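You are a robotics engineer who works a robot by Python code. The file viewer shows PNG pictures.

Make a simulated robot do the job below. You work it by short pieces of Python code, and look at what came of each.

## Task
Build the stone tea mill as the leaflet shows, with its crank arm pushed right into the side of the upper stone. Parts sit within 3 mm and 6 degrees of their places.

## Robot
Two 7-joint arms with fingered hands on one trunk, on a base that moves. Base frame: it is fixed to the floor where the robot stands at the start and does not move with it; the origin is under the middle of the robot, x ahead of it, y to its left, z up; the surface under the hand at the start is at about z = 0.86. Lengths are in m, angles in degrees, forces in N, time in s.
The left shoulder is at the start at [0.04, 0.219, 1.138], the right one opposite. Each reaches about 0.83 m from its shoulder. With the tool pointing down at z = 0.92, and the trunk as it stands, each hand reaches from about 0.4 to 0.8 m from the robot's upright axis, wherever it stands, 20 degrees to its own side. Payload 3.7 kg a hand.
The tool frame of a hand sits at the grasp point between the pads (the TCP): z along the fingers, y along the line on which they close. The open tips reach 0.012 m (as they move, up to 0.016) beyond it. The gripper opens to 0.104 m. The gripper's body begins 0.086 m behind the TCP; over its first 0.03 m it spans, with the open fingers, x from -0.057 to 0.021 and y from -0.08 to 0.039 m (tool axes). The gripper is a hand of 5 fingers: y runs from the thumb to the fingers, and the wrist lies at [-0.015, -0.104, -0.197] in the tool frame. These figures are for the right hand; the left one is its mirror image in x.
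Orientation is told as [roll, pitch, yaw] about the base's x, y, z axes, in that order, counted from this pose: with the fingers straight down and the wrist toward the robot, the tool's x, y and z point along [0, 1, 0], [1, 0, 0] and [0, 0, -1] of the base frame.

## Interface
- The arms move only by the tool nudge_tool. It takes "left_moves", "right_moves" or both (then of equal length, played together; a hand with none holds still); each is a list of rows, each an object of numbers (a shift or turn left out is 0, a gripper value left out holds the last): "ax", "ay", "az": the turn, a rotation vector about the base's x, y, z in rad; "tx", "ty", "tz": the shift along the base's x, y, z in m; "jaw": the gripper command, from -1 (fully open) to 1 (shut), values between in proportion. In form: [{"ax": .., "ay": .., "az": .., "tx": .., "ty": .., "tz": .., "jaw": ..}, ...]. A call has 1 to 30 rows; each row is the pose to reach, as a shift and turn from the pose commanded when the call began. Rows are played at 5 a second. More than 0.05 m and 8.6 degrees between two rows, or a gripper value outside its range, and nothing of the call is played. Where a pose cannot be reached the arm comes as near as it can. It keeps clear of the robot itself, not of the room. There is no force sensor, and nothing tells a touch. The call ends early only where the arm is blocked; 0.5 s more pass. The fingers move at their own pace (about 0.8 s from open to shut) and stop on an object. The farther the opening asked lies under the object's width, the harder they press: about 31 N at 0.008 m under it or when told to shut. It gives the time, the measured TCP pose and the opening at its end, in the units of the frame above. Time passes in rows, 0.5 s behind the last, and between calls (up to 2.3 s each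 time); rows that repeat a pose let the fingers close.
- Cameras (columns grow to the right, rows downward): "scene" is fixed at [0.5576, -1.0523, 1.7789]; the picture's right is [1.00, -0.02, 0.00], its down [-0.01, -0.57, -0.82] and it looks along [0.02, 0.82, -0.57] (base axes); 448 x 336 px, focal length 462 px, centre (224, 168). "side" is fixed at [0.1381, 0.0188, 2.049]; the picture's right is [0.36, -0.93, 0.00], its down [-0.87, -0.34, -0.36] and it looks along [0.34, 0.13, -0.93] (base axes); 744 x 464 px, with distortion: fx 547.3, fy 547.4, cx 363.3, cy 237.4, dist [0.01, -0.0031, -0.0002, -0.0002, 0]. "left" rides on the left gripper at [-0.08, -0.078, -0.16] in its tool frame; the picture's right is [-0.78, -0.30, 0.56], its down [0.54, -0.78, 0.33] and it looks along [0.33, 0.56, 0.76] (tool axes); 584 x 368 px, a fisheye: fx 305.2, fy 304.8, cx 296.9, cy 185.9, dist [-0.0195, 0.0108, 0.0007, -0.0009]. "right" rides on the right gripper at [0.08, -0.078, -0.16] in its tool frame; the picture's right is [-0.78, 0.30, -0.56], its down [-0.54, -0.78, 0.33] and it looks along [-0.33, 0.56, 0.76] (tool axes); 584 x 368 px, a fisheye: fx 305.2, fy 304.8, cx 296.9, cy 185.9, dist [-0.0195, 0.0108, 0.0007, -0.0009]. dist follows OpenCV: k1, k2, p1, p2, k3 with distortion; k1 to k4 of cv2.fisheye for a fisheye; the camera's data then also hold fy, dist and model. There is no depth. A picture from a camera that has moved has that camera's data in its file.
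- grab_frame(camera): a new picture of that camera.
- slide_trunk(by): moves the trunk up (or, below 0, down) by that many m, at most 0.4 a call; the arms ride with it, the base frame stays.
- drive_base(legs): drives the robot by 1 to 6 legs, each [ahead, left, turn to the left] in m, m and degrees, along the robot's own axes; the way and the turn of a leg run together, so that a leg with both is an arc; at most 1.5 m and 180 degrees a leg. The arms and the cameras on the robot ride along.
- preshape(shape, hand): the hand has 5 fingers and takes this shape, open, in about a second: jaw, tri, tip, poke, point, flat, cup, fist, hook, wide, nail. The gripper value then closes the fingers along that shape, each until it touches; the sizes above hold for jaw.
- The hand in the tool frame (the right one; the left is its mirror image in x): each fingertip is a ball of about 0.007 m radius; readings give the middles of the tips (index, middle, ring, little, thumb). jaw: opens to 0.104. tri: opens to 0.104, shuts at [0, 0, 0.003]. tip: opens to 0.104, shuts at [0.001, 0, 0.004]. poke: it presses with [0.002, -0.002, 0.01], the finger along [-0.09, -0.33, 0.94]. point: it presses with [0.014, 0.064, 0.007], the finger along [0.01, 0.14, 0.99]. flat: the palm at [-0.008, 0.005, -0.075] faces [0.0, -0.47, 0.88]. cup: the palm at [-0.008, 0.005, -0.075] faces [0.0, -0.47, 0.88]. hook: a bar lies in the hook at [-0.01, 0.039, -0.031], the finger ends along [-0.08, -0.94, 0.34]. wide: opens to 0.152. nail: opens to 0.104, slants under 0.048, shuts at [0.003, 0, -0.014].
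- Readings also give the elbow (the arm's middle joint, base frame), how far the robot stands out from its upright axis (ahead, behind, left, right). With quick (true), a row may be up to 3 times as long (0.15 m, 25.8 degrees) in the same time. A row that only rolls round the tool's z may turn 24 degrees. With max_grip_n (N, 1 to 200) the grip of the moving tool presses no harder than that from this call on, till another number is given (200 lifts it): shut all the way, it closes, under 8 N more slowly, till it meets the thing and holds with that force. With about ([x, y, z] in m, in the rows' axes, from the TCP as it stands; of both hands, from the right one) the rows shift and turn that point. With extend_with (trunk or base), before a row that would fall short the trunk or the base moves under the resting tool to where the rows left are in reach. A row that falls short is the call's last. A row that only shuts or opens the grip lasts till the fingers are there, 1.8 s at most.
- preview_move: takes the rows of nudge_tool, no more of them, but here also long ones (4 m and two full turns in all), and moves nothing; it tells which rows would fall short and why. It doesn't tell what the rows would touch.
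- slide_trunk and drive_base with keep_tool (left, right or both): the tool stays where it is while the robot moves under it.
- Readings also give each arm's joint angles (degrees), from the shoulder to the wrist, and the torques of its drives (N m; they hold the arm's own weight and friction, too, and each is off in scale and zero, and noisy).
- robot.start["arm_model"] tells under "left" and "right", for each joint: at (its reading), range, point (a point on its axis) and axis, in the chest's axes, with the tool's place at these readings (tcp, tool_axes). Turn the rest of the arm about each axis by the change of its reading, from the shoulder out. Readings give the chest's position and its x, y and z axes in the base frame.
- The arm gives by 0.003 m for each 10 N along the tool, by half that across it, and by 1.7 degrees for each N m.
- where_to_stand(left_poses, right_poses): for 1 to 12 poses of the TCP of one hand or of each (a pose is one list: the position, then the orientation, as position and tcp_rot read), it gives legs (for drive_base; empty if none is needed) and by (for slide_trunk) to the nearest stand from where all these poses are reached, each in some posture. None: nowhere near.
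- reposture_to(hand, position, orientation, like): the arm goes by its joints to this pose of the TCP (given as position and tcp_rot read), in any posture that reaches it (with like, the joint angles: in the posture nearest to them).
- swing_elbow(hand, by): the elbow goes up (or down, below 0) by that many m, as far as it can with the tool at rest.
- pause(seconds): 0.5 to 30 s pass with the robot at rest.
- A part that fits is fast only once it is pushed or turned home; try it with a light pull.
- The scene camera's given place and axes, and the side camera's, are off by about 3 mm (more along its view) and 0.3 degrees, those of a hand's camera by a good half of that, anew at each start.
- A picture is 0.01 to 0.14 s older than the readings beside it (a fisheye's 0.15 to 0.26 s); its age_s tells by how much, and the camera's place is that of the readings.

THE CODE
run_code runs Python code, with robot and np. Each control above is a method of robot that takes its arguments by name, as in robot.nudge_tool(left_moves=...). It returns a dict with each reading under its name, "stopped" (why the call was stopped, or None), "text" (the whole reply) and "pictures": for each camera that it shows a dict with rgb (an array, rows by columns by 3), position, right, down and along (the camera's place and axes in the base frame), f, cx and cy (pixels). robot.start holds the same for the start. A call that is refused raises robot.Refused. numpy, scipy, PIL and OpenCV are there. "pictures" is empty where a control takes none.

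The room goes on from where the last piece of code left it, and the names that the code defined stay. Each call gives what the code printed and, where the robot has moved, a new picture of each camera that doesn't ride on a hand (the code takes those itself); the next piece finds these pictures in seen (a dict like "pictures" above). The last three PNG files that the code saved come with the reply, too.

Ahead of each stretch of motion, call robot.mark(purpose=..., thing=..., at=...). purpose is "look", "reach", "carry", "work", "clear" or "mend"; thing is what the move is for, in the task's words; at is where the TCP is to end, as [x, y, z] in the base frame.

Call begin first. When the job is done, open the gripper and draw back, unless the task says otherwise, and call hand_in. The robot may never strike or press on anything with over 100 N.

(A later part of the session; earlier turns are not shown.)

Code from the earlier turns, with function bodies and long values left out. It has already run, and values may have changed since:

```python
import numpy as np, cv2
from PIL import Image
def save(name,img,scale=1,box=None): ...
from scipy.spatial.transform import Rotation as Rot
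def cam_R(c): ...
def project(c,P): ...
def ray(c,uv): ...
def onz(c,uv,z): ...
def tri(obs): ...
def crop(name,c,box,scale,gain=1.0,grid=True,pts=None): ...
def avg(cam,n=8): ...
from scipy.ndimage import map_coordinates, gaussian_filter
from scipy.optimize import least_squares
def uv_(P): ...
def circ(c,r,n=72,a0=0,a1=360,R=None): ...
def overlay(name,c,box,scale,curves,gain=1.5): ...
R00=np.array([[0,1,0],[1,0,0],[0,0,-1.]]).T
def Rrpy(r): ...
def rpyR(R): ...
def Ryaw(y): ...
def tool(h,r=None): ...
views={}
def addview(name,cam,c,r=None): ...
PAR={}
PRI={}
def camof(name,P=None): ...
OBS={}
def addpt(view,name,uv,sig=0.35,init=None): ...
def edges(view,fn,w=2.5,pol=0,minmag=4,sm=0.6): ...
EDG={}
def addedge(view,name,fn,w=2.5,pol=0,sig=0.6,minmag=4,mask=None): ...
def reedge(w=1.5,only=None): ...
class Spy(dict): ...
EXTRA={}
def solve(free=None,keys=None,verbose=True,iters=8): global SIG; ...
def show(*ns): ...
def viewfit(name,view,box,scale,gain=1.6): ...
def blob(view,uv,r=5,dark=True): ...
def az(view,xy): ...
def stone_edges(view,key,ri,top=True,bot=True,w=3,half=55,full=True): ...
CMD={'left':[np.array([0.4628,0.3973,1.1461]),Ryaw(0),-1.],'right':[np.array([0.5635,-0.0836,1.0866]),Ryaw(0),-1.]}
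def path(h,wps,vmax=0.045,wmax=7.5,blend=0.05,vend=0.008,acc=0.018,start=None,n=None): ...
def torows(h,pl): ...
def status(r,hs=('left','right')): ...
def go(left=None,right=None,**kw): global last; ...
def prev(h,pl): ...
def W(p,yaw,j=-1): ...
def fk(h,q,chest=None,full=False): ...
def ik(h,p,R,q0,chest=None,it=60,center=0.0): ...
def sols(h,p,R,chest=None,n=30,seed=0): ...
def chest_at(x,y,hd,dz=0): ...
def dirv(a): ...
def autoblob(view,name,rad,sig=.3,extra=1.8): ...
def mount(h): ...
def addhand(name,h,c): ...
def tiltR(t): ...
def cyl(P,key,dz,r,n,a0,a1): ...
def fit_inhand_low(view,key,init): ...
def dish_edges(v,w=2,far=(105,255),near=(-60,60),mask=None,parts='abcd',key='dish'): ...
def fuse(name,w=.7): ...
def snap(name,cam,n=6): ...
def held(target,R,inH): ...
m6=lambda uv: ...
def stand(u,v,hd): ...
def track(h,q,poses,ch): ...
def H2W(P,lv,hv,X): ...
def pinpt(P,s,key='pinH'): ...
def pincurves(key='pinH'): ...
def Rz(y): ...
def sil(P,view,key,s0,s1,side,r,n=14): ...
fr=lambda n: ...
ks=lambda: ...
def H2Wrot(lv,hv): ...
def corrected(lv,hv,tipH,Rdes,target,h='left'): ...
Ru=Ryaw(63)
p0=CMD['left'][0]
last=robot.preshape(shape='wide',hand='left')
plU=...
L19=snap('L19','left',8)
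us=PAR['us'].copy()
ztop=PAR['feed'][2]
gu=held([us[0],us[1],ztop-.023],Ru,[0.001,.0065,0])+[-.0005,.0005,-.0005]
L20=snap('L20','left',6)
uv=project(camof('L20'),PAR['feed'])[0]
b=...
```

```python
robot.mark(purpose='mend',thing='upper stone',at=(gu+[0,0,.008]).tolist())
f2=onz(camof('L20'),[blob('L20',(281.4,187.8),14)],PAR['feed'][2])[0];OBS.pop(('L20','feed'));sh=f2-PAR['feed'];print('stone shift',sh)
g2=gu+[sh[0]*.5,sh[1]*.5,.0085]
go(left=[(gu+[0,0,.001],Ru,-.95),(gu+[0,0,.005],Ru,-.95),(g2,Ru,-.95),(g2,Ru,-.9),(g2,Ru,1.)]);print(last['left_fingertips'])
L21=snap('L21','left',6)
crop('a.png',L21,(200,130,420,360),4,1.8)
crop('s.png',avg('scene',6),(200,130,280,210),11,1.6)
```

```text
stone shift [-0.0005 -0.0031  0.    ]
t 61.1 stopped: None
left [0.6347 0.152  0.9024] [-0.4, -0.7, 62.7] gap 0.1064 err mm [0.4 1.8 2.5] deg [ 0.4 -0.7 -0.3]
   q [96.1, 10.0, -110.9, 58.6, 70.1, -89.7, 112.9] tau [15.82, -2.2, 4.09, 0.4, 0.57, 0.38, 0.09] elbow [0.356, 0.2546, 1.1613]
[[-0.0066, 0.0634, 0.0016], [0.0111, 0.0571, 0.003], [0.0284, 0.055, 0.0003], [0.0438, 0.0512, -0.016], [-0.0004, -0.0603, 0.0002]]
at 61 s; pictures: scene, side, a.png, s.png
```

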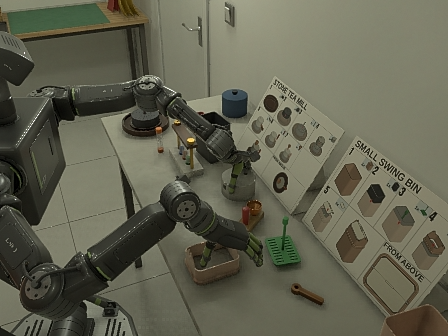

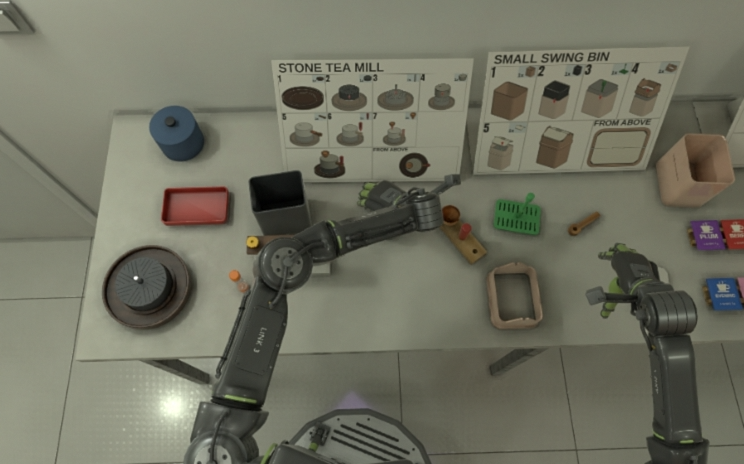

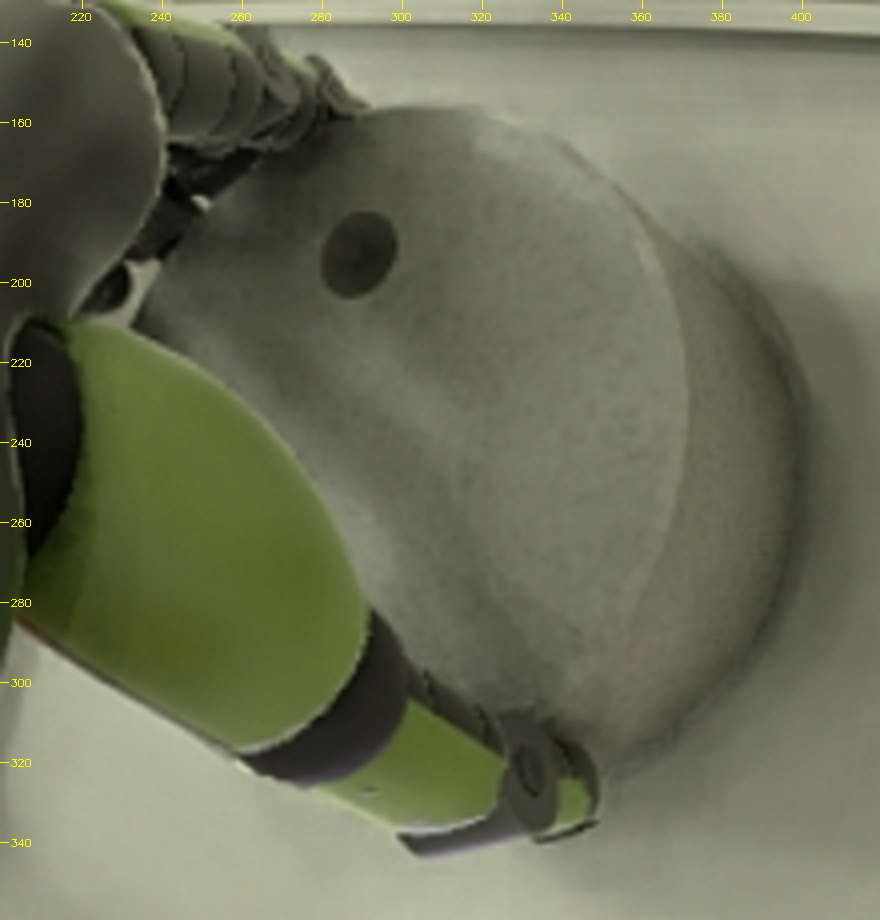

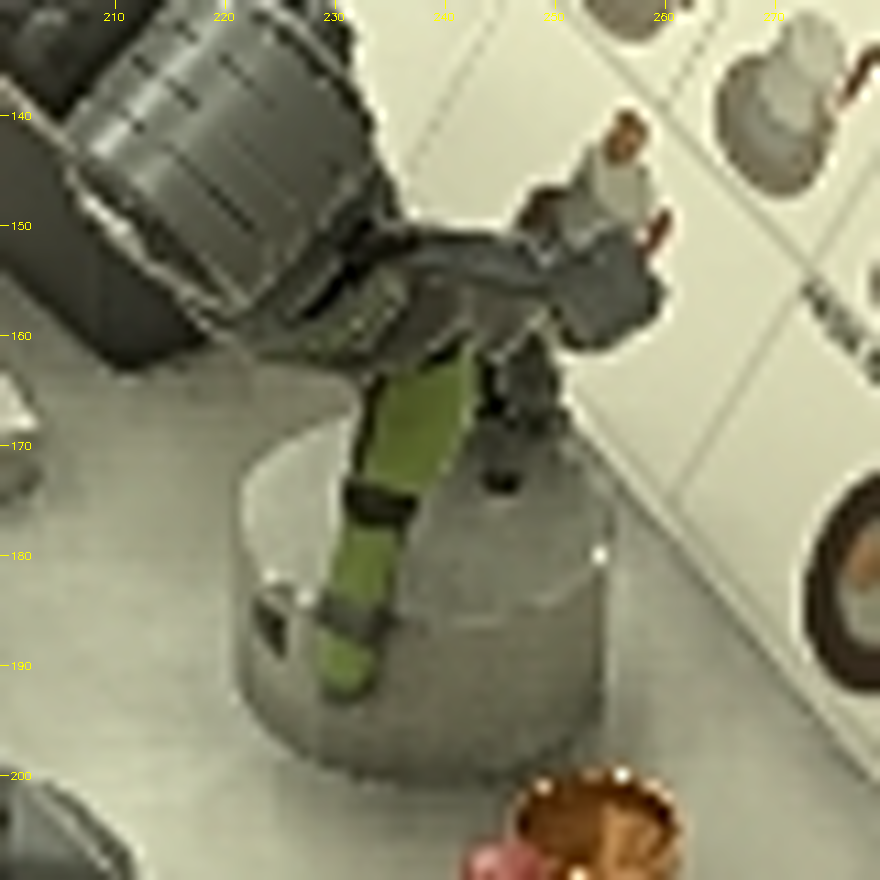

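```python
L21=snap('L21','left',16)
robot.mark(purpose='carry',thing='upper stone',at=[.278,.591,.955])
go(left=path('left',[(g2+[0,0,.035],)],vmax=.012,acc=.005,vend=.004));print(last['left_fingertips'])
L22=snap('L22','left',16)
a=crop(None,L21,(200,130,420,360),3,1.8);b=crop(None,L22,(200,130,420,360),3,1.8)
Image.fromarray(np.hstack([a,b])).save('a.png')
SC22=snap('SC22','scene',10);crop('s.png',SC22,(200,130,280,210),11,1.6)
```

```text
t 62.4 stopped: None
left [0.6341 0.148  0.9355] [0.0, -0.1, 63.0] gap 0.0952 err mm [-0.2 -2.2  0.6] deg [ 0.1 -0.  -0. ]
   q [99.3, 10.2, -109.9, 59.1, 72.5, -92.3, 111.4] tau [25.3, 0.69, 5.75, -2.02, -2.37, -0.75, 0.19] elbow [0.3544, 0.2554, 1.185]
[[-0.0067, 0.0604, 0.0017], [0.0117, 0.0571, 0.004], [0.0284, 0.055, 0.0003], [0.0438, 0.0512, -0.016], [-0.0009, -0.0591, 0.0009]]
at 62 s; pictures: scene, side, a.png, s.png
```

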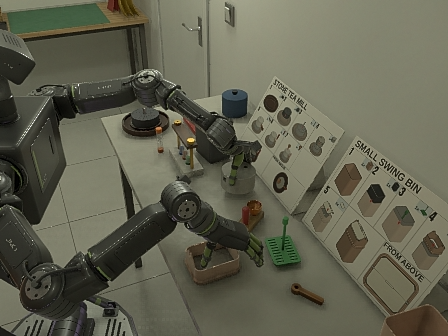

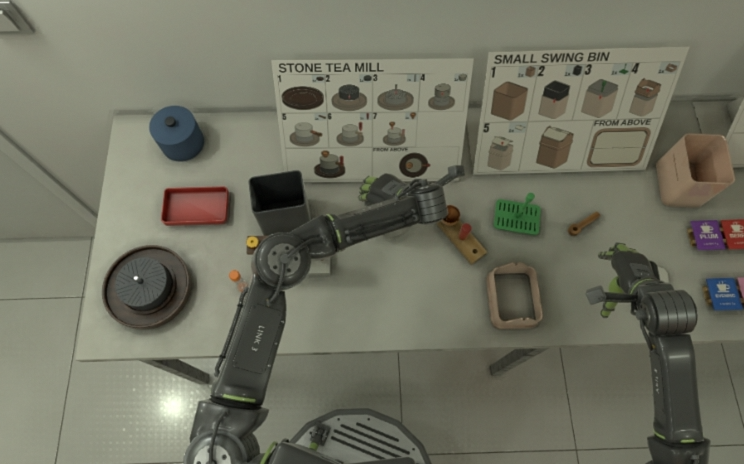

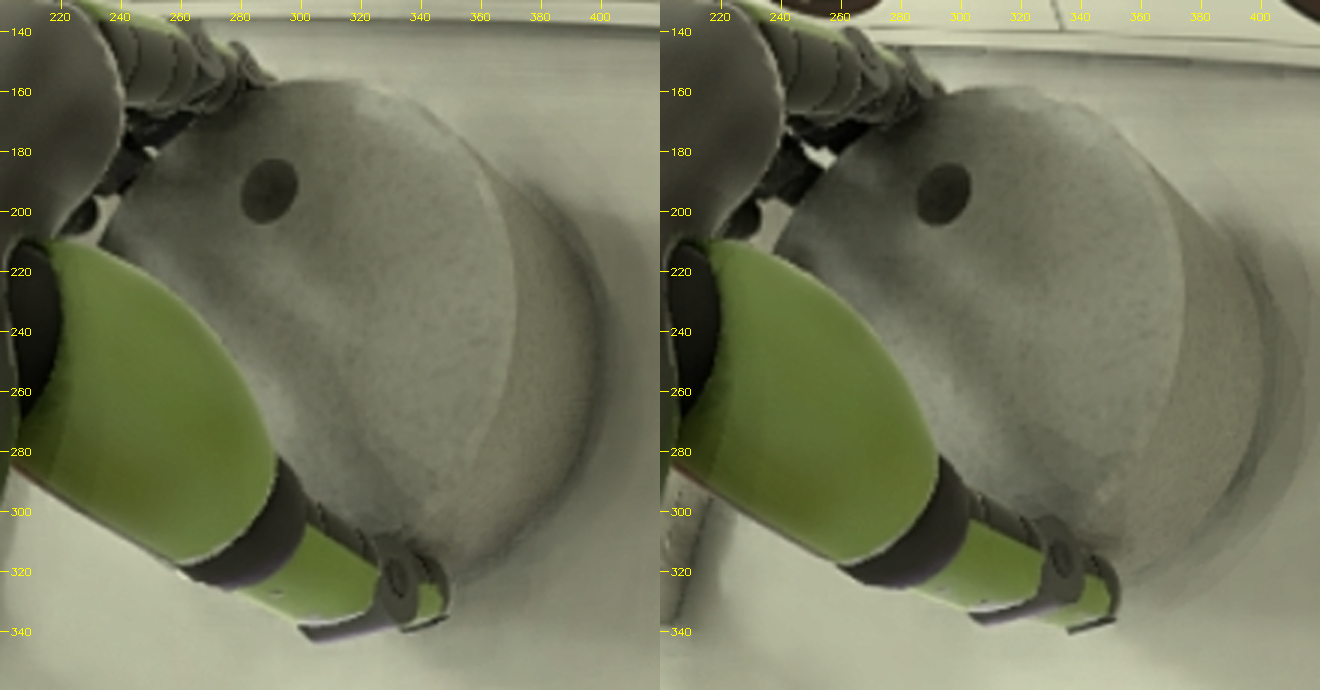

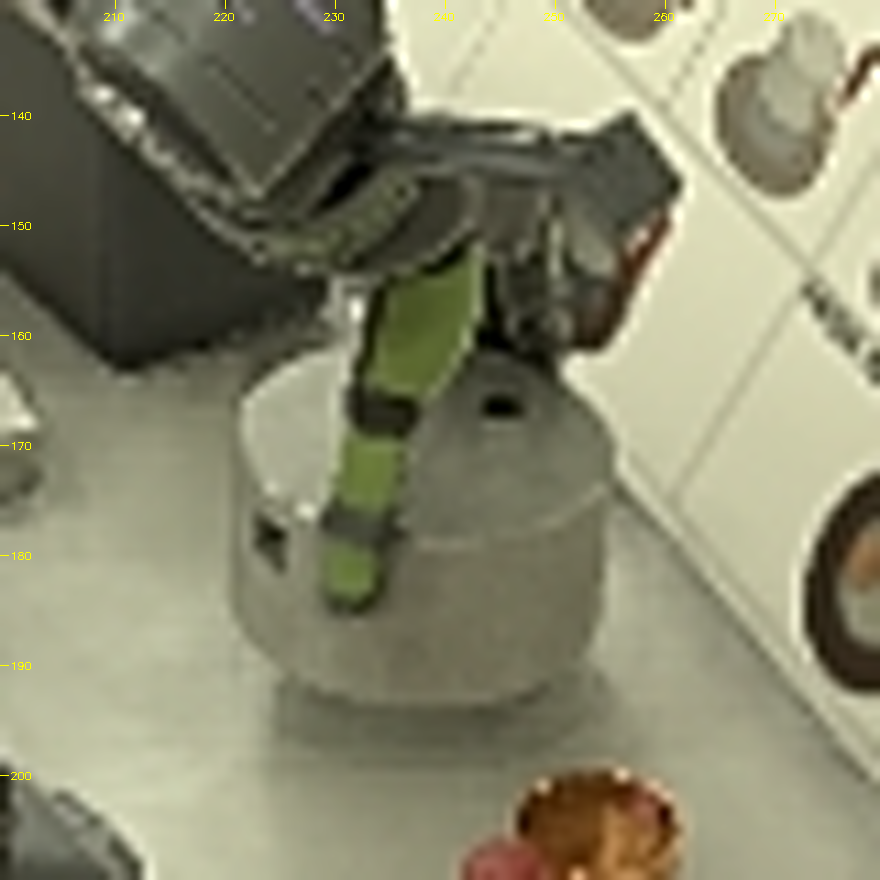

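```python
def Rfull(v): return Rot.from_rotvec([v[0],v[1],0]).as_matrix()@Rot.from_rotvec([0,0,v[2]]).as_matrix()
def hp(c):
    g=c['rgb'].astype(float).mean(2) if 'f32' not in c else c['f32']
    return np.log(gaussian_filter(g,.7)+5)-np.log(gaussian_filter(g,3)+5)
def avgf(cam,n):
    ps=[robot.grab_frame(camera=cam)['pictures'][cam] for i in range(n)]
    c=dict(ps[-1]);m=np.mean([p['rgb'].astype(float) for p in ps],0);c['rgb']=np.round(m).astype(np.uint8);c['f32']=m.mean(2);return c
avg=lambda cam,n=8:avgf(cam,n)
addhand('H21','left',L21);addhand('H22','left',L22)
# upper stone model: origin at the top centre, feed hole on its +x
def usX(P,key,X): return np.atleast_2d(X)@Rfull(P[key][3:]).T+P[key][:3]
def us_obs(view,key,w,bot=True):
    yw=np.degrees(PAR[key][5]);ch=.0016
    addedge(view,key+'_feed',lambda P:usX(P,key,circ([.0282,0,0],P['feedr'][0],24)),w,pol=1,minmag=1.5,sig=.5)
    addedge(view,key+'_far',lambda P:usX(P,key,circ([0,0,-ch],.055,20,-50-yw,-18-yw)),w,minmag=1.5,sig=.7)
    addedge(view,key+'_far2',lambda P:usX(P,key,circ([0,0,-ch],.055,10,38-yw,62-yw)),w,minmag=3,sig=1.0)
    addedge(view,key+'_near',lambda P:usX(P,key,circ([0,0,-ch],.055,24,215-yw,285-yw)),w,minmag=1,pol=-1,sig=1.0)
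    if bot: addedge(view,key+'_bot',lambda P:usX(P,key,circ([0,0,-.0545],.0545,30,195-yw,275-yw)),w,minmag=1,sig=.8)
PAR['feedr']=np.array([.0069]);PRI['feedr']=(np.array([.0069]),[.0002])
PAR['u21']=np.array([.001,.0055,.0125,0,0,np.radians(32.4-63)])
zc=(H2W(PAR,'L21','H21',PAR['u21'][:3])[0]);Rn=H2Wrot('L21','H21')
EXTRA['u21']=lambda P:np.r_[(H2W(P,'L21','H21',P['u21'][:3])[0][2]-P['feed'][2])/.0003,(H2Wrot('L21','H21')@Rfull(P['u21'][3:]))[:2,2]/.001]
for w in(4,2,1.5):
    us_obs('H21','u21',w,bot=False);solve(lambda n:n in('u21','feedr'),[k for k in OBS if k[0]=='H21'],0)
show('u21','feedr')
def photo(refv,refkey,view,init):
    g=np.mgrid[-.05:.05:.0006,-.05:.05:.0006].reshape(2,-1).T;g=g[np.hypot(*g.T)<.049];X=np.c_[g,np.zeros(len(g))]
    yw=PAR[refkey][5];aa,zz=np.meshgrid(np.radians(np.arange(200,275,.6))-yw,np.arange(-.046,-.008,.0012))
    X=np.vstack([X,np.c_[.055*np.cos(aa.ravel()),.055*np.sin(aa.ravel()),zz.ravel()]])
    uv=project(camof(refv),usX(PAR,refkey,X))
    ok=(uv[:,0]>308)|((uv[:,1]<228)&(uv[:,0]>280)&(uv[:,1]>178));ok&=~((uv[:,1]>285)&(uv[:,0]<355))
    X=X[ok];uv=uv[ok]
    s=lambda I,uv:map_coordinates(I,[uv[:,1],uv[:,0]],order=1)
    I0=s(hp(views[refv]['c']),uv);I1=hp(views[view]['c']);c=camof(view)
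    f=lambda x:s(I1,project(c,X@Rfull(x[3:]).T+x[:3]))-I0
    best=None
    for t in range(12):
        x0=init+(t>0)*np.random.default_rng(t).normal(size=6)*[.0004,.0004,.0008,.012,.012,.008]
        r=least_squares(f,x0,x_scale=[.001]*3+[.02]*3,loss='soft_l1',f_scale=.01,diff_step=None,max_nfev=40)
        if best is None or r.cost<best.cost: best=r
    I=f(best.x)+I0;m=np.abs(I0)<.04
    return best.x,np.corrcoef(I[m],I0[m])[0,1]
def fit_up(view,key,init):
    PAR[key]=np.array(init,float);PRI[key]=(np.array(init,float),[.01,.01,.01,.05,.05,.1])
    ks=lambda:[k for k in OBS if k[0]==view]
    b=blob(view,project(camof(view),usX(PAR,key,[.0282,0,0]))[0],15)
    OBS[(view,'fb')]=(view,lambda P:usX(P,key,[.0282,0,0]),np.array([b]),None,.4);solve(lambda n:n==key,ks(),0)
    for w in(4,2.5,1.5): us_obs(view,key,w);solve(lambda n:n==key,ks(),0)
    e=PAR[key].copy();x,cc=photo('H21','u21',view,e)
    for nm,y in(('edges',e),('photo',x)): print(view,nm,'top',np.round(y[:3]*1000,2),'deg',np.round(np.degrees(y[3:]),2),'bottom',np.round((y[:3]+Rfull(y[3:])@[0,0,-.055])*1000,2))
    print('corr',cc);return e,x
e22,x22=fit_up('H22','u22',PAR['u21']+[0,0,-.004,0,0,0])
last=robot.pause(seconds=1.0);print(last['time'],last['left_fingertips'])
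L23=snap('L23','left',16);addhand('H23','left',L23);e23,x23=fit_up('H23','u23',x22)
a=viewfit(None,'H21',(220,140,420,340),4,1.8);b=viewfit(None,'H23',(220,140,420,340),4,1.8)
Image.fromarray(np.hstack([a,b])).save('a.png')
```

```text
u21 [-0.0007  0.0049  0.0128  0.0074  0.013  -0.4819] +- [0.19 0.12 0.28 0.99 0.99 7.  ]
feedr [0.0072] +- [0.07]
H22 edges top [-0.07  3.91  9.14] deg [  0.9    3.87 -26.6 ] bottom [ -3.78   4.78 -45.73]
H22 photo top [0.48 4.4  8.32] deg [  2.1    3.29 -26.6 ] bottom [ -2.67   6.41 -46.55]
corr 0.5932403452896421
63.4 [[-0.0067, 0.0604, 0.0017], [0.0111, 0.0581, 0.0043], [0.0284, 0.055, 0.0003], [0.0438, 0.0512, -0.016], [0.0014, -0.0596, 0.0014]]
H23 edges top [-0.35  4.97  8.51] deg [  1.62   4.78 -27.89] bottom [ -4.93   6.52 -46.28]
H23 photo top [-0.25  5.31  8.81] deg [  3.68   4.59 -28.2 ] bottom [ -4.64   8.84 -45.9 ]
corr 0.5672751142654099
at 63 s; pictures: scene, side, a.png
```

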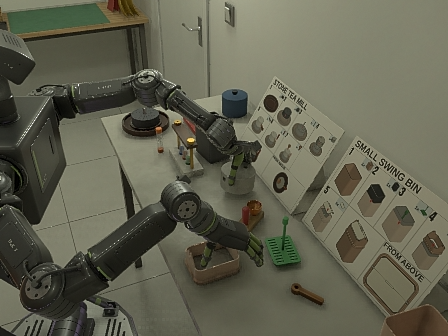

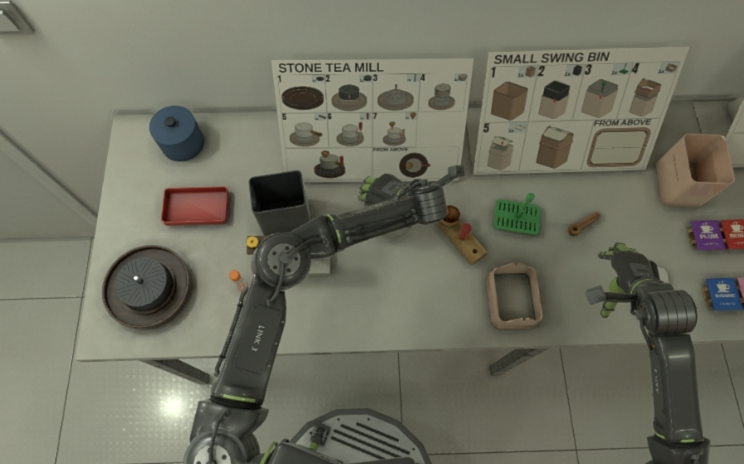

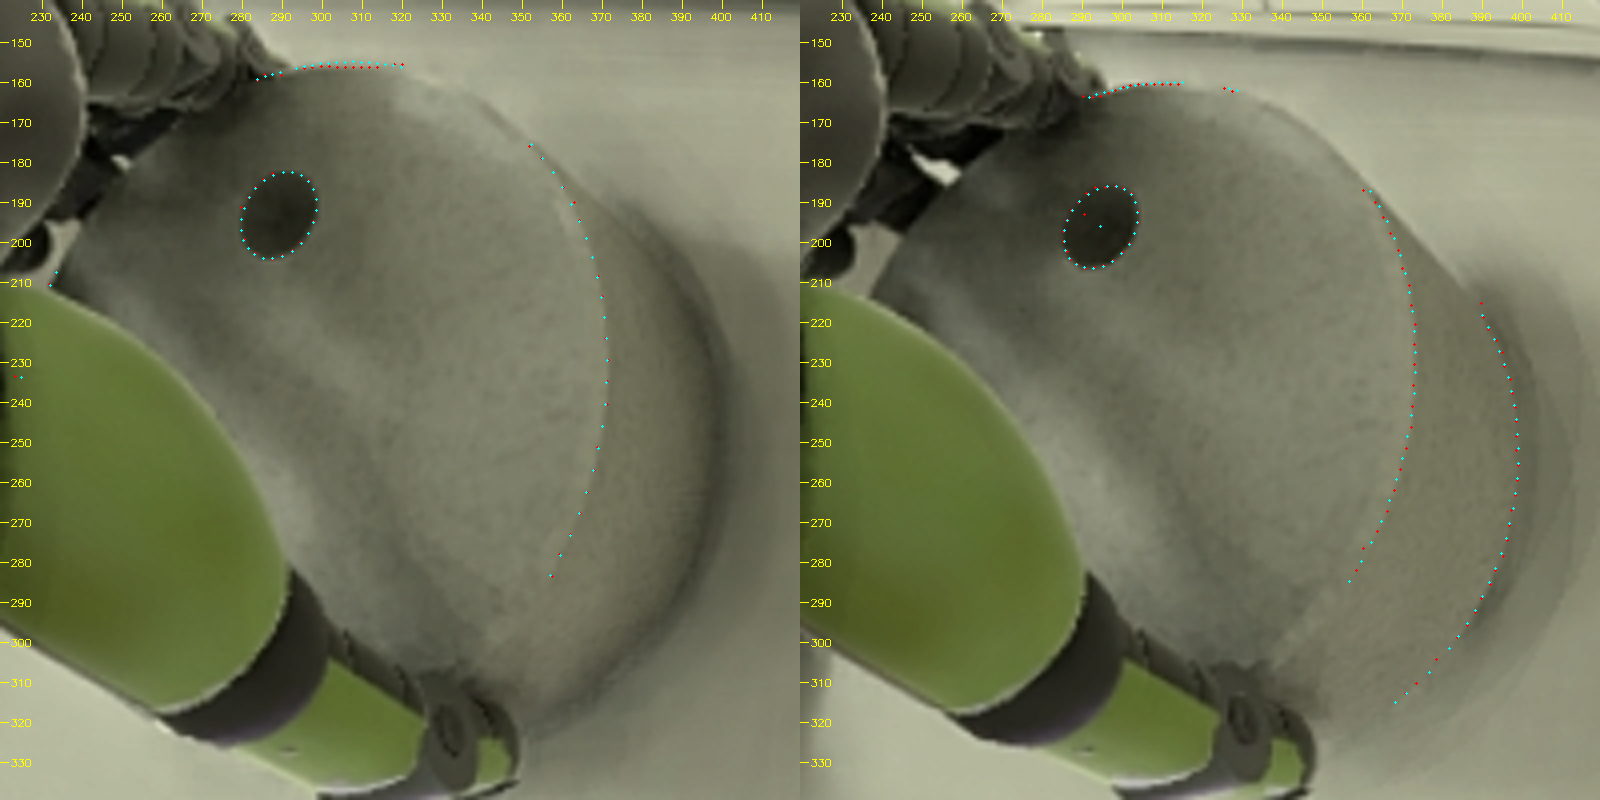

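```python
def edgeh(x): return np.round([(x[:3]+tiltR(x[3:5])@[s*.055,.005,0])[2]*1000 for s in(1,-1)],1)
PAR['u22']=x22.copy();PAR['u23']=x23.copy()
print('finger edge, thumb edge:',edgeh(PAR['u21']),edgeh(x22),edgeh(x23),'edges',edgeh(e22),edgeh(e23))
last=robot.pause(seconds=1.0);print(last['time'],last['left_fingertips'],last['left_finger_gap'])
L24=snap('L24','left',16);addhand('H24','left',L24);e24,x24=fit_up('H24','u24',x23)
x,cc=photo('H23','u23','H24',x23);print('vs 23',np.round((x-x23)[:3]*1000,2),np.round(np.degrees((x-x23)[3:]),2),cc,edgeh(x),edgeh(e24))
a=crop(None,L23,(220,130,420,350),4,1.8);b=crop(None,L24,(220,130,420,350),4,1.8)
Image.fromarray(np.hstack([a,b])).save('a.png')
```

```text
finger edge, thumb edge: [12.2 13.6] [ 5.3 11.7] [ 4.7 13.5] edges [ 5.5 12.9] [ 4.1 13.2]
64.4 [[-0.0071, 0.0601, 0.0023], [0.0111, 0.0581, 0.0043], [0.0271, 0.0538, 0.0015], [0.0438, 0.0512, -0.016], [-0.0011, -0.0618, 0.0009]] 0.0985
H24 edges top [-1.37  4.27 12.99] deg [  5.41   4.91 -30.62] bottom [ -6.08   9.45 -41.56]
H24 photo top [-0.09  4.68  7.62] deg [  1.07   3.26 -27.  ] bottom [ -3.21   5.71 -47.29]
corr 0.5931571615263216
vs 23 [-0.09 -0.77 -0.76] [-2.85 -1.13  1.16] 0.8203732231449796 [ 4.8 11.4] [ 8.8 18.2]
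at 64 s; pictures: scene, side, a.png
```

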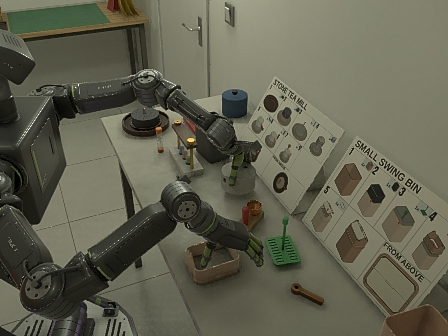

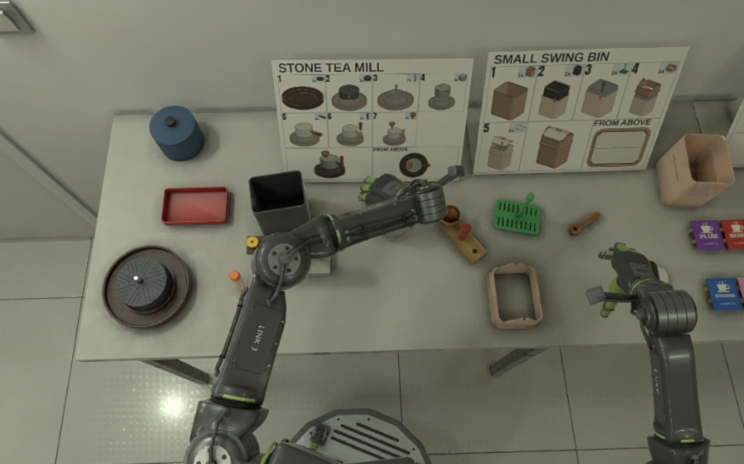

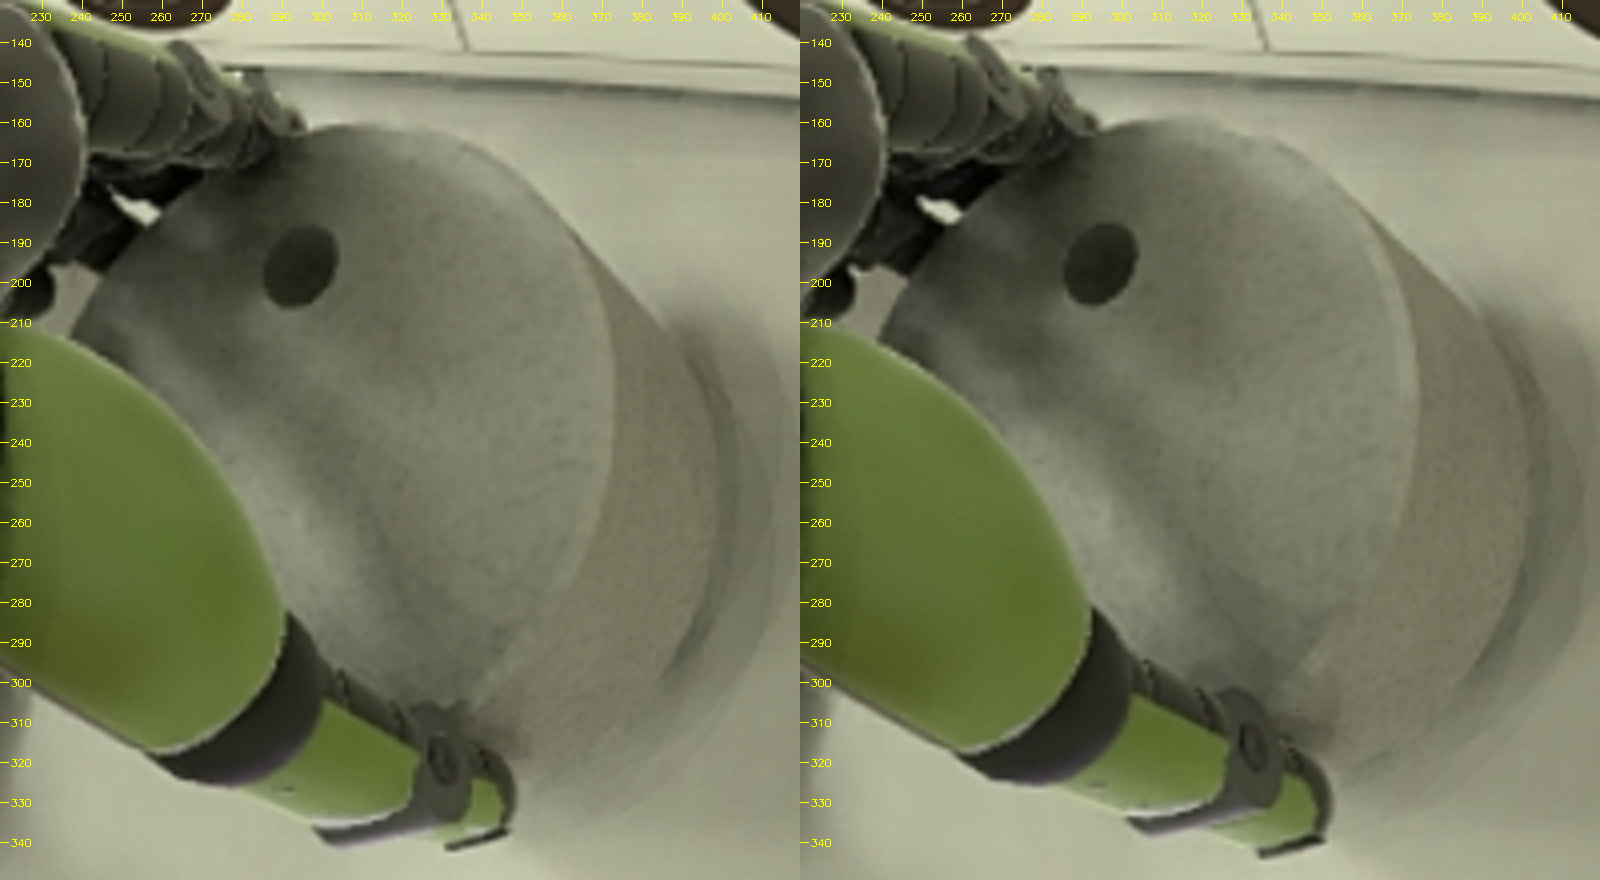

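```python
xs=x24.copy()
for i in range(4):
    last=robot.pause(seconds=.5)
    c=snap('Lw','left',10);addhand('Hw','left',c)
    xs,cc=photo('H23','u23','Hw',xs)
    print(last['time'],np.round(xs[:3]*1000,2),np.round(np.degrees(xs[3:]),2),round(cc,2),edgeh(xs),last['left_finger_gap'],np.array(last['left_fingertips'])[[0,1,2,4]].ravel()*1000)
    if edgeh(xs)[0]<2.5: break
```

```text
64.9 [-0.37  4.53  8.1 ] [  0.85   3.44 -27.02] 0.81 [ 4.9 11.5] 0.0985 [ -7.1  60.1   2.3  11.1  58.1   4.3  27.1  53.8   1.5  -1.1 -61.8   0.9]
65.4 [-0.35  4.55  8.07] [  0.9    3.44 -27.01] 0.81 [ 4.8 11.5] 0.0985 [ -7.2  60.7   1.3  11.1  58.1   4.3  27.1  53.8   1.5  -1.  -60.3   0.5]
65.9 [0.12 4.57 8.31] [ -0.36   3.99 -27.09] 0.77 [ 4.4 12.1] 0.0961 [ -7.2  60.7   1.3  11.1  58.1   4.3  27.1  53.8   1.5  -1.3 -58.3   0.4]
66.5 [0.07 4.76 8.05] [ -0.27   3.76 -27.27] 0.78 [ 4.4 11.6] 0.0986 [ -7.2  60.7   1.3  11.1  58.1   4.3  27.1  53.8   1.5  -1.1 -60.6   1.4]
at 66 s; pictures: scene, side
```

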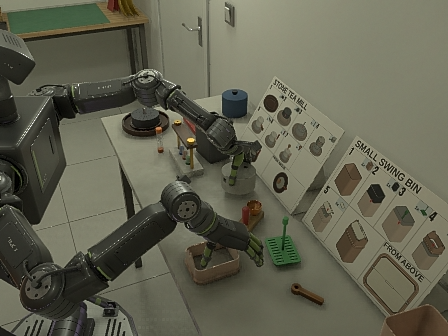

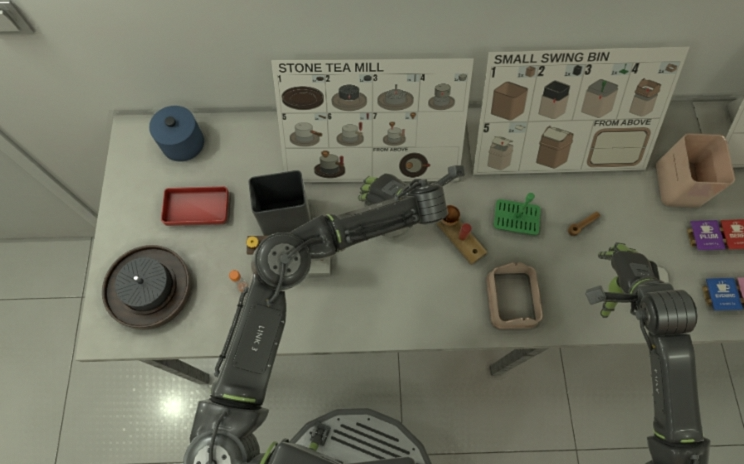

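```python
Rdes=Rz(39)@tiltR(-np.array([.005,xs[4]]))
botH=xs[:3]+Rfull(xs[3:])@[0,0,-.055]
hov=held(PAR['lh']+[0,0,.045],Rdes@R00,botH);print(hov,rpyR(Rdes@R00))
robot.mark(purpose='carry',thing='upper stone',at=(hov-[0,0,.045]).tolist())
p0=CMD['left'][0]
pl=path('left',[([p0[0]-.025,p0[1]-.005,1.082],Ryaw(61)),(np.r_[hov[:2]+[.02,-.035],1.082],Rz(41)@tiltR(-np.array([.005,xs[4]]))@R00),(hov,Rdes@R00)],vmax=.036,acc=.006,vend=.003,blend=.075)
print(len(pl),np.round([p for p,_,_ in pl],3)[::2]);r=prev('left',pl)
```

```text
[0.2808 0.5879 1.0044] [-0.2869 -3.765  39.0094]
27 [[0.633 0.15  0.941]
 [0.628 0.149 0.969]
 [0.619 0.148 1.02 ]
 [0.598 0.164 1.067]
 [0.563 0.207 1.082]
 [0.521 0.262 1.082]
 [0.479 0.317 1.082]
 [0.437 0.373 1.082]
 [0.395 0.428 1.082]
 [0.353 0.484 1.082]
 [0.314 0.536 1.074]
 [0.292 0.568 1.043]
 [0.283 0.583 1.015]
 [0.281 0.588 1.004]]
every row is in reach
left fingertips at the last pose, as now bent (base frame): [[0.333, 0.62, 1.006], [0.319, 0.633, 1.004], [0.306, 0.642, 1.007], [0.292, 0.652, 1.023], [0.234, 0.548, 0.999]]
at 66 s; pictures: scene, side
```

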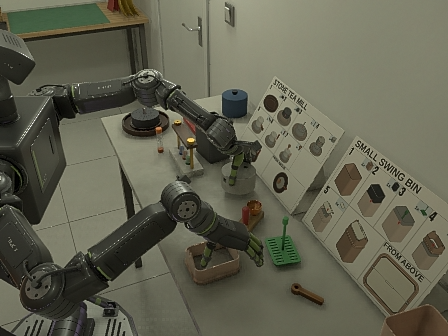

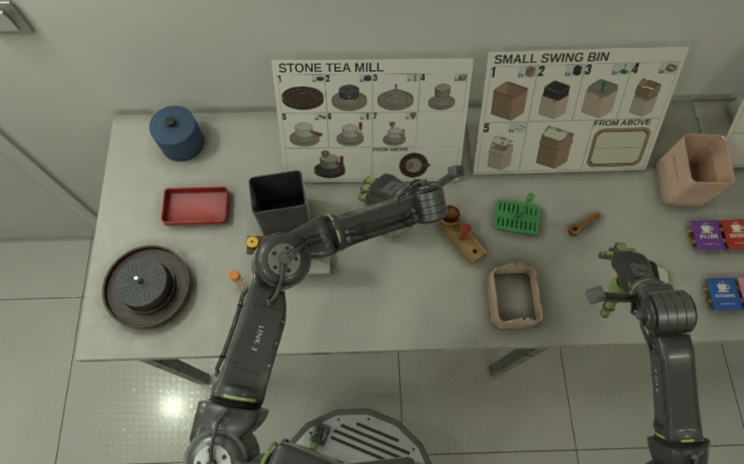

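```python
bt=tri([(camof('SD0'),(303.5,203.3)),(camof('L0'),(410.5,160.5))]);print('bin top corner',bt)
assert bt[0][2]<1.015
go(left=pl);print(last['left_fingertips'])
L25=snap('L25','left',16);addhand('H25','left',L25);SC25=snap('SC25','scene',10);SD25=snap('SD25','side',10)
x25,cc=photo('H23','u23','H25',xs);print(np.round(x25[:3]*1000,2),np.round(np.degrees(x25[3:]),2),round(cc,2),edgeh(x25))
save('l.png',np.clip(L25['rgb']*1.7,0,255).astype(np.uint8),2)
a=crop(None,SD25,(90,235,180,325),8,1.6);b=crop(None,SC25,(115,75,175,135),12,1.6)
Image.fromarray(np.hstack([a,b])).save('b.png')
```

```text
bin top corner (array([0.5395, 0.311 , 1.0077]), [array([-0.06, -0.88]), array([0.75, 0.53])])
t 72.9 stopped: None
left [0.2811 0.5869 1.0039] [-0.2, -3.6, 38.9] gap 0.0991 err mm [ 0.3 -1.  -0.5] deg [-0.   0.2 -0.1]
   q [136.2, 121.7, -102.2, 120.4, 59.4, -91.2, 30.2] tau [3.71, -12.59, 8.91, 2.02, -1.21, 2.4, 0.14] elbow [-0.0598, 0.4971, 1.0281]
[[-0.0058, 0.0599, 0.0013], [0.0111, 0.0581, 0.0043], [0.027, 0.0547, 0.0006], [0.0438, 0.0512, -0.016], [-0.0011, -0.0606, 0.0014]]
[0.64 5.16 6.6 ] [  0.83   3.05 -27.03] 0.57 [3.7 9.6]
at 73 s; pictures: scene, side, l.png, b.png
```

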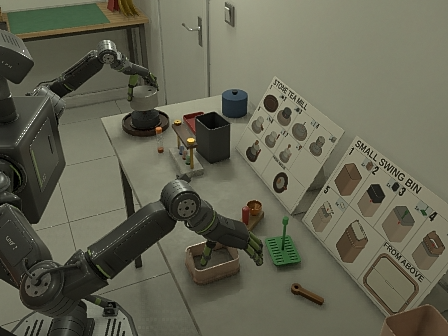

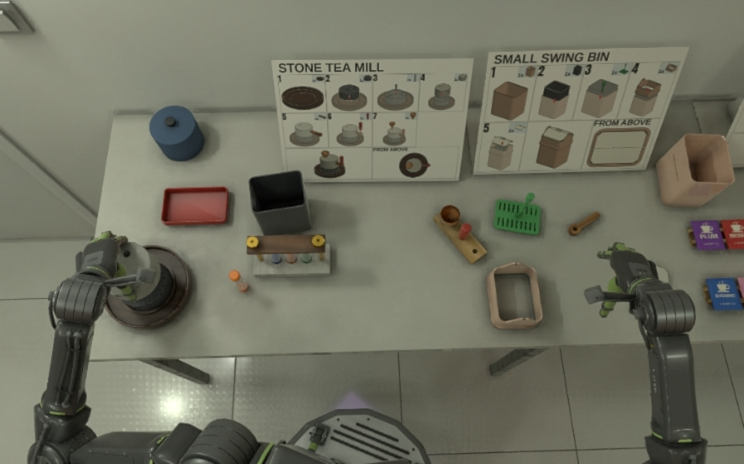

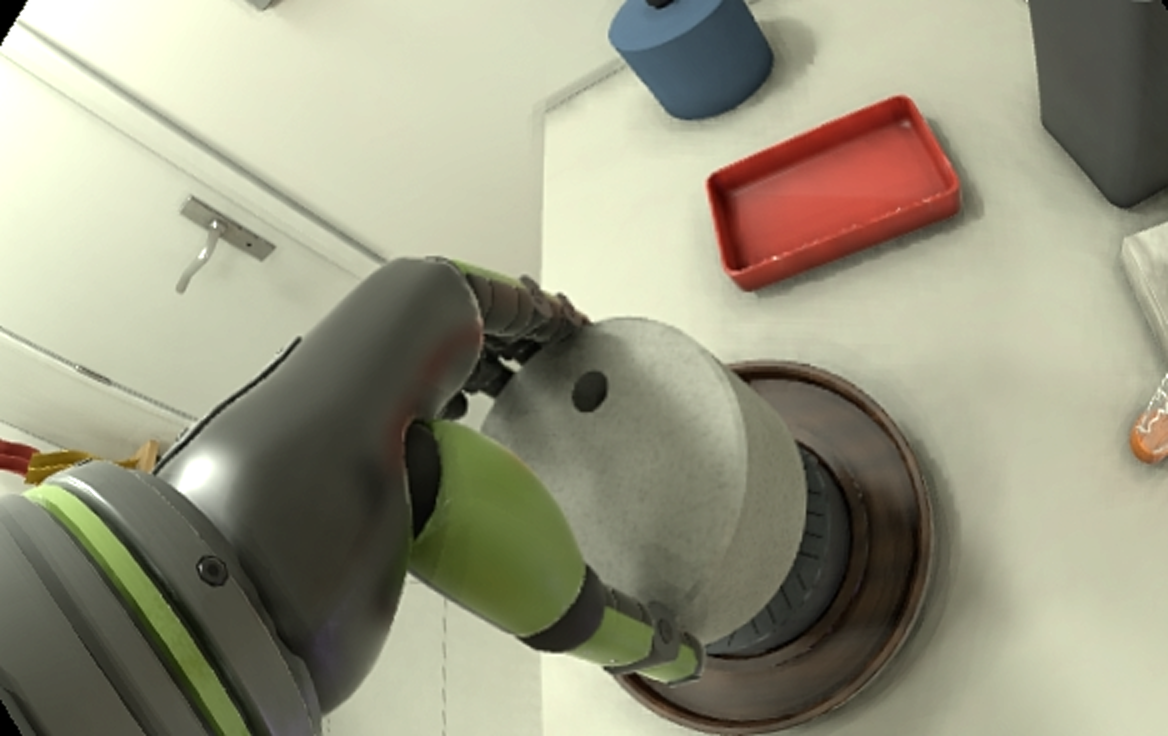

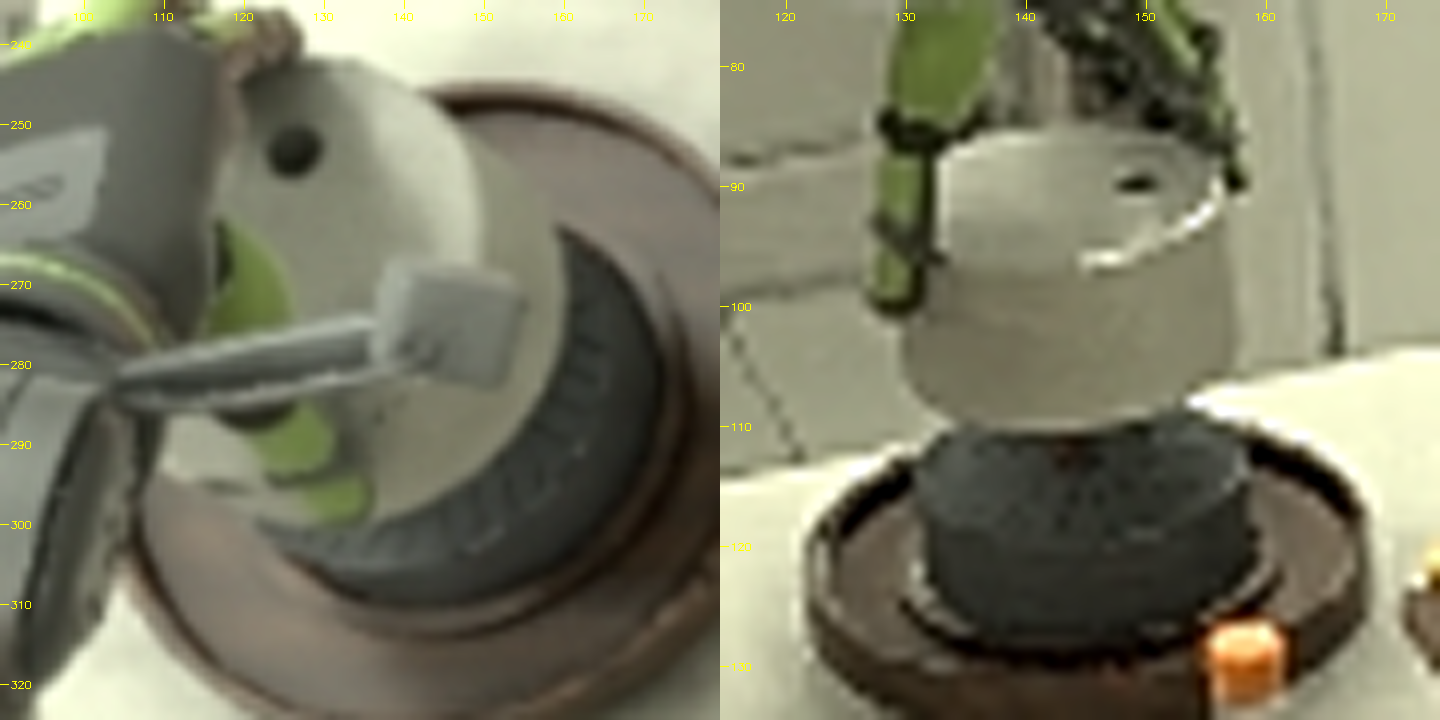

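```python
for k in [k for k in OBS if k[0] in('H22','H23','H24')]: OBS.pop(k);EDG.pop(k,None)
PAR['ub']=np.array([.0535]);PRI['ub']=(np.array([.0535]),[.001])
def usil(P,view,key,side,z0,z1,n=10,T=None):
    R=Rfull(P[key][3:]);ax=R[:,2];C=P[key][:3]+np.outer(np.linspace(z0,z1,n),ax)
    if T is not None: C2=T(P,C);ax=C2[-1]-C2[0];ax=ax/np.linalg.norm(ax)*np.sign(z1-z0);C=C2
    v=camof(view,P)['position']-C;v=v-np.outer(v@ax,ax);d=np.linalg.norm(v,axis=1,keepdims=True);e1=v/d;e2=np.cross(ax,e1)
    cs=.055/d;return C+.055*(cs*e1+side*np.sqrt(1-cs**2)*e2)
def us_obs2(view,key,w):
    yw=np.degrees(PAR[key][5]);ch=.0016
    addedge(view,key+'_feed',lambda P:usX(P,key,circ([.0282,0,0],P['feedr'][0],24)),w,pol=1,minmag=1.5,sig=.5)
    addedge(view,key+'_far',lambda P:usX(P,key,circ([0,0,-ch],.055,20,-60-yw,-18-yw)),w,minmag=2,sig=.6)
    addedge(view,key+'_far2',lambda P:usX(P,key,circ([0,0,-ch],.055,10,25-yw,55-yw)),w,minmag=4,sig=.7,pol=1)
    addedge(view,key+'_near',lambda P:usX(P,key,circ([0,0,-ch],.055,24,225-yw,290-yw)),w,minmag=1,pol=-1,sig=.8)
    addedge(view,key+'_bot',lambda P:usX(P,key,circ([0,0,-P['ub'][0]],.055,40,180-yw,280-yw)),w,minmag=3,pol=-1,sig=.5)
    addedge(view,key+'_side',lambda P:usil(P,view,key,1,-.018,-.05),w,minmag=3,sig=.5)
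def fit_over(n,key,init):
    hv,lv,sc,sd='H%d'%n,'L%d'%n,'SC%d'%n,'SD%d'%n
    PAR[key]=np.array(init,float);PRI[key]=(np.array(init,float),[.003,.003,.003,.03,.03,.05])
    addedge(lv,'dish_rim',lambda P:circ([*P['dish'],P['dg'][4]],P['dg'][3],60,195,385),3,pol=1,mask=lambda uv:(uv[:,0]>375)|(uv[:,1]>345))
    addedge(lv,'dish_ringin',lambda P:circ([*P['dish'],P['dg'][2]],P['dg2'][0],30,235,340),2.5,pol=1,minmag=2,mask=lambda uv:uv[:,0]>360)
    fr=lambda k:k in(key,'ub','v_'+lv);ks=lambda:[k for k in OBS if k[0] in(hv,lv,sc,sd)]
    for w in(3,2,1.5): us_obs2(hv,key,w);solve(fr,ks(),0);reedge(only=lambda v,nm:v==lv)
    rep(n,key)
def rep(n,key):
    hv,lv='H%d'%n,'L%d'%n
    y=PAR[key];ends=H2W(PAR,lv,hv,usX(PAR,key,[[0,0,0],[0,0,-.055]]))
    print('inhand',np.round(y[:3]*1000,2),np.round(np.degrees(y[3:]),2),'sig',np.round(SIG[key]*1000,1),'ub',PAR['ub'],'v',PAR['v_'+lv]);print('top,bottom rel lower hole mm',np.round((ends-PAR['lh'])*1000,2).tolist())
fit_over(25,'u25',x25)
ends=H2W(PAR,'L25','H25',x25[:3]+np.array([[0,0,0],[0,0,-.055]])@Rfull(x25[3:]).T);print('photo',np.round((ends-PAR['lh'])*1000,2).tolist())
viewfit('a.png','H25',(225,145,425,345),5,1.6);viewfit('b.png','L25',(290,170,480,368),5,1.8)
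W_=lambda X:H2W(PAR,'L25','H25',usX(PAR,'u25',X))
cur=[W_(circ([0,0,-.0016],.055,48)),W_(circ([0,0,-.0535],.055,48)),W_([.0282,0,0]),circ(PAR['lh'],.055,48),circ([*PAR['dish'],PAR['dg'][4]],PAR['dg'][3])]
a=overlay(None,camof('SD25'),(90,235,180,325),8,cur,1.6);b=overlay(None,camof('SC25'),(115,75,175,135),12,cur,1.6)
Image.fromarray(np.hstack([a,b])).save('c.png')
```

```text
inhand [0.34 4.81 6.39] [ -1.7    2.62 -27.1 ] sig [0.2 0.1 0.4 2.8 4.1 7.6] ub [0.0558] v [-0.0001 -0.0002  0.0002 -0.0001  0.      0.0001]
top,bottom rel lower hole mm [[0.36, -0.11, 98.11], [2.3, -0.89, 43.15]]
photo [[0.36, 0.35, 98.33], [0.45, 1.2, 43.34]]
at 73 s; pictures: a.png, b.png, c.png
```

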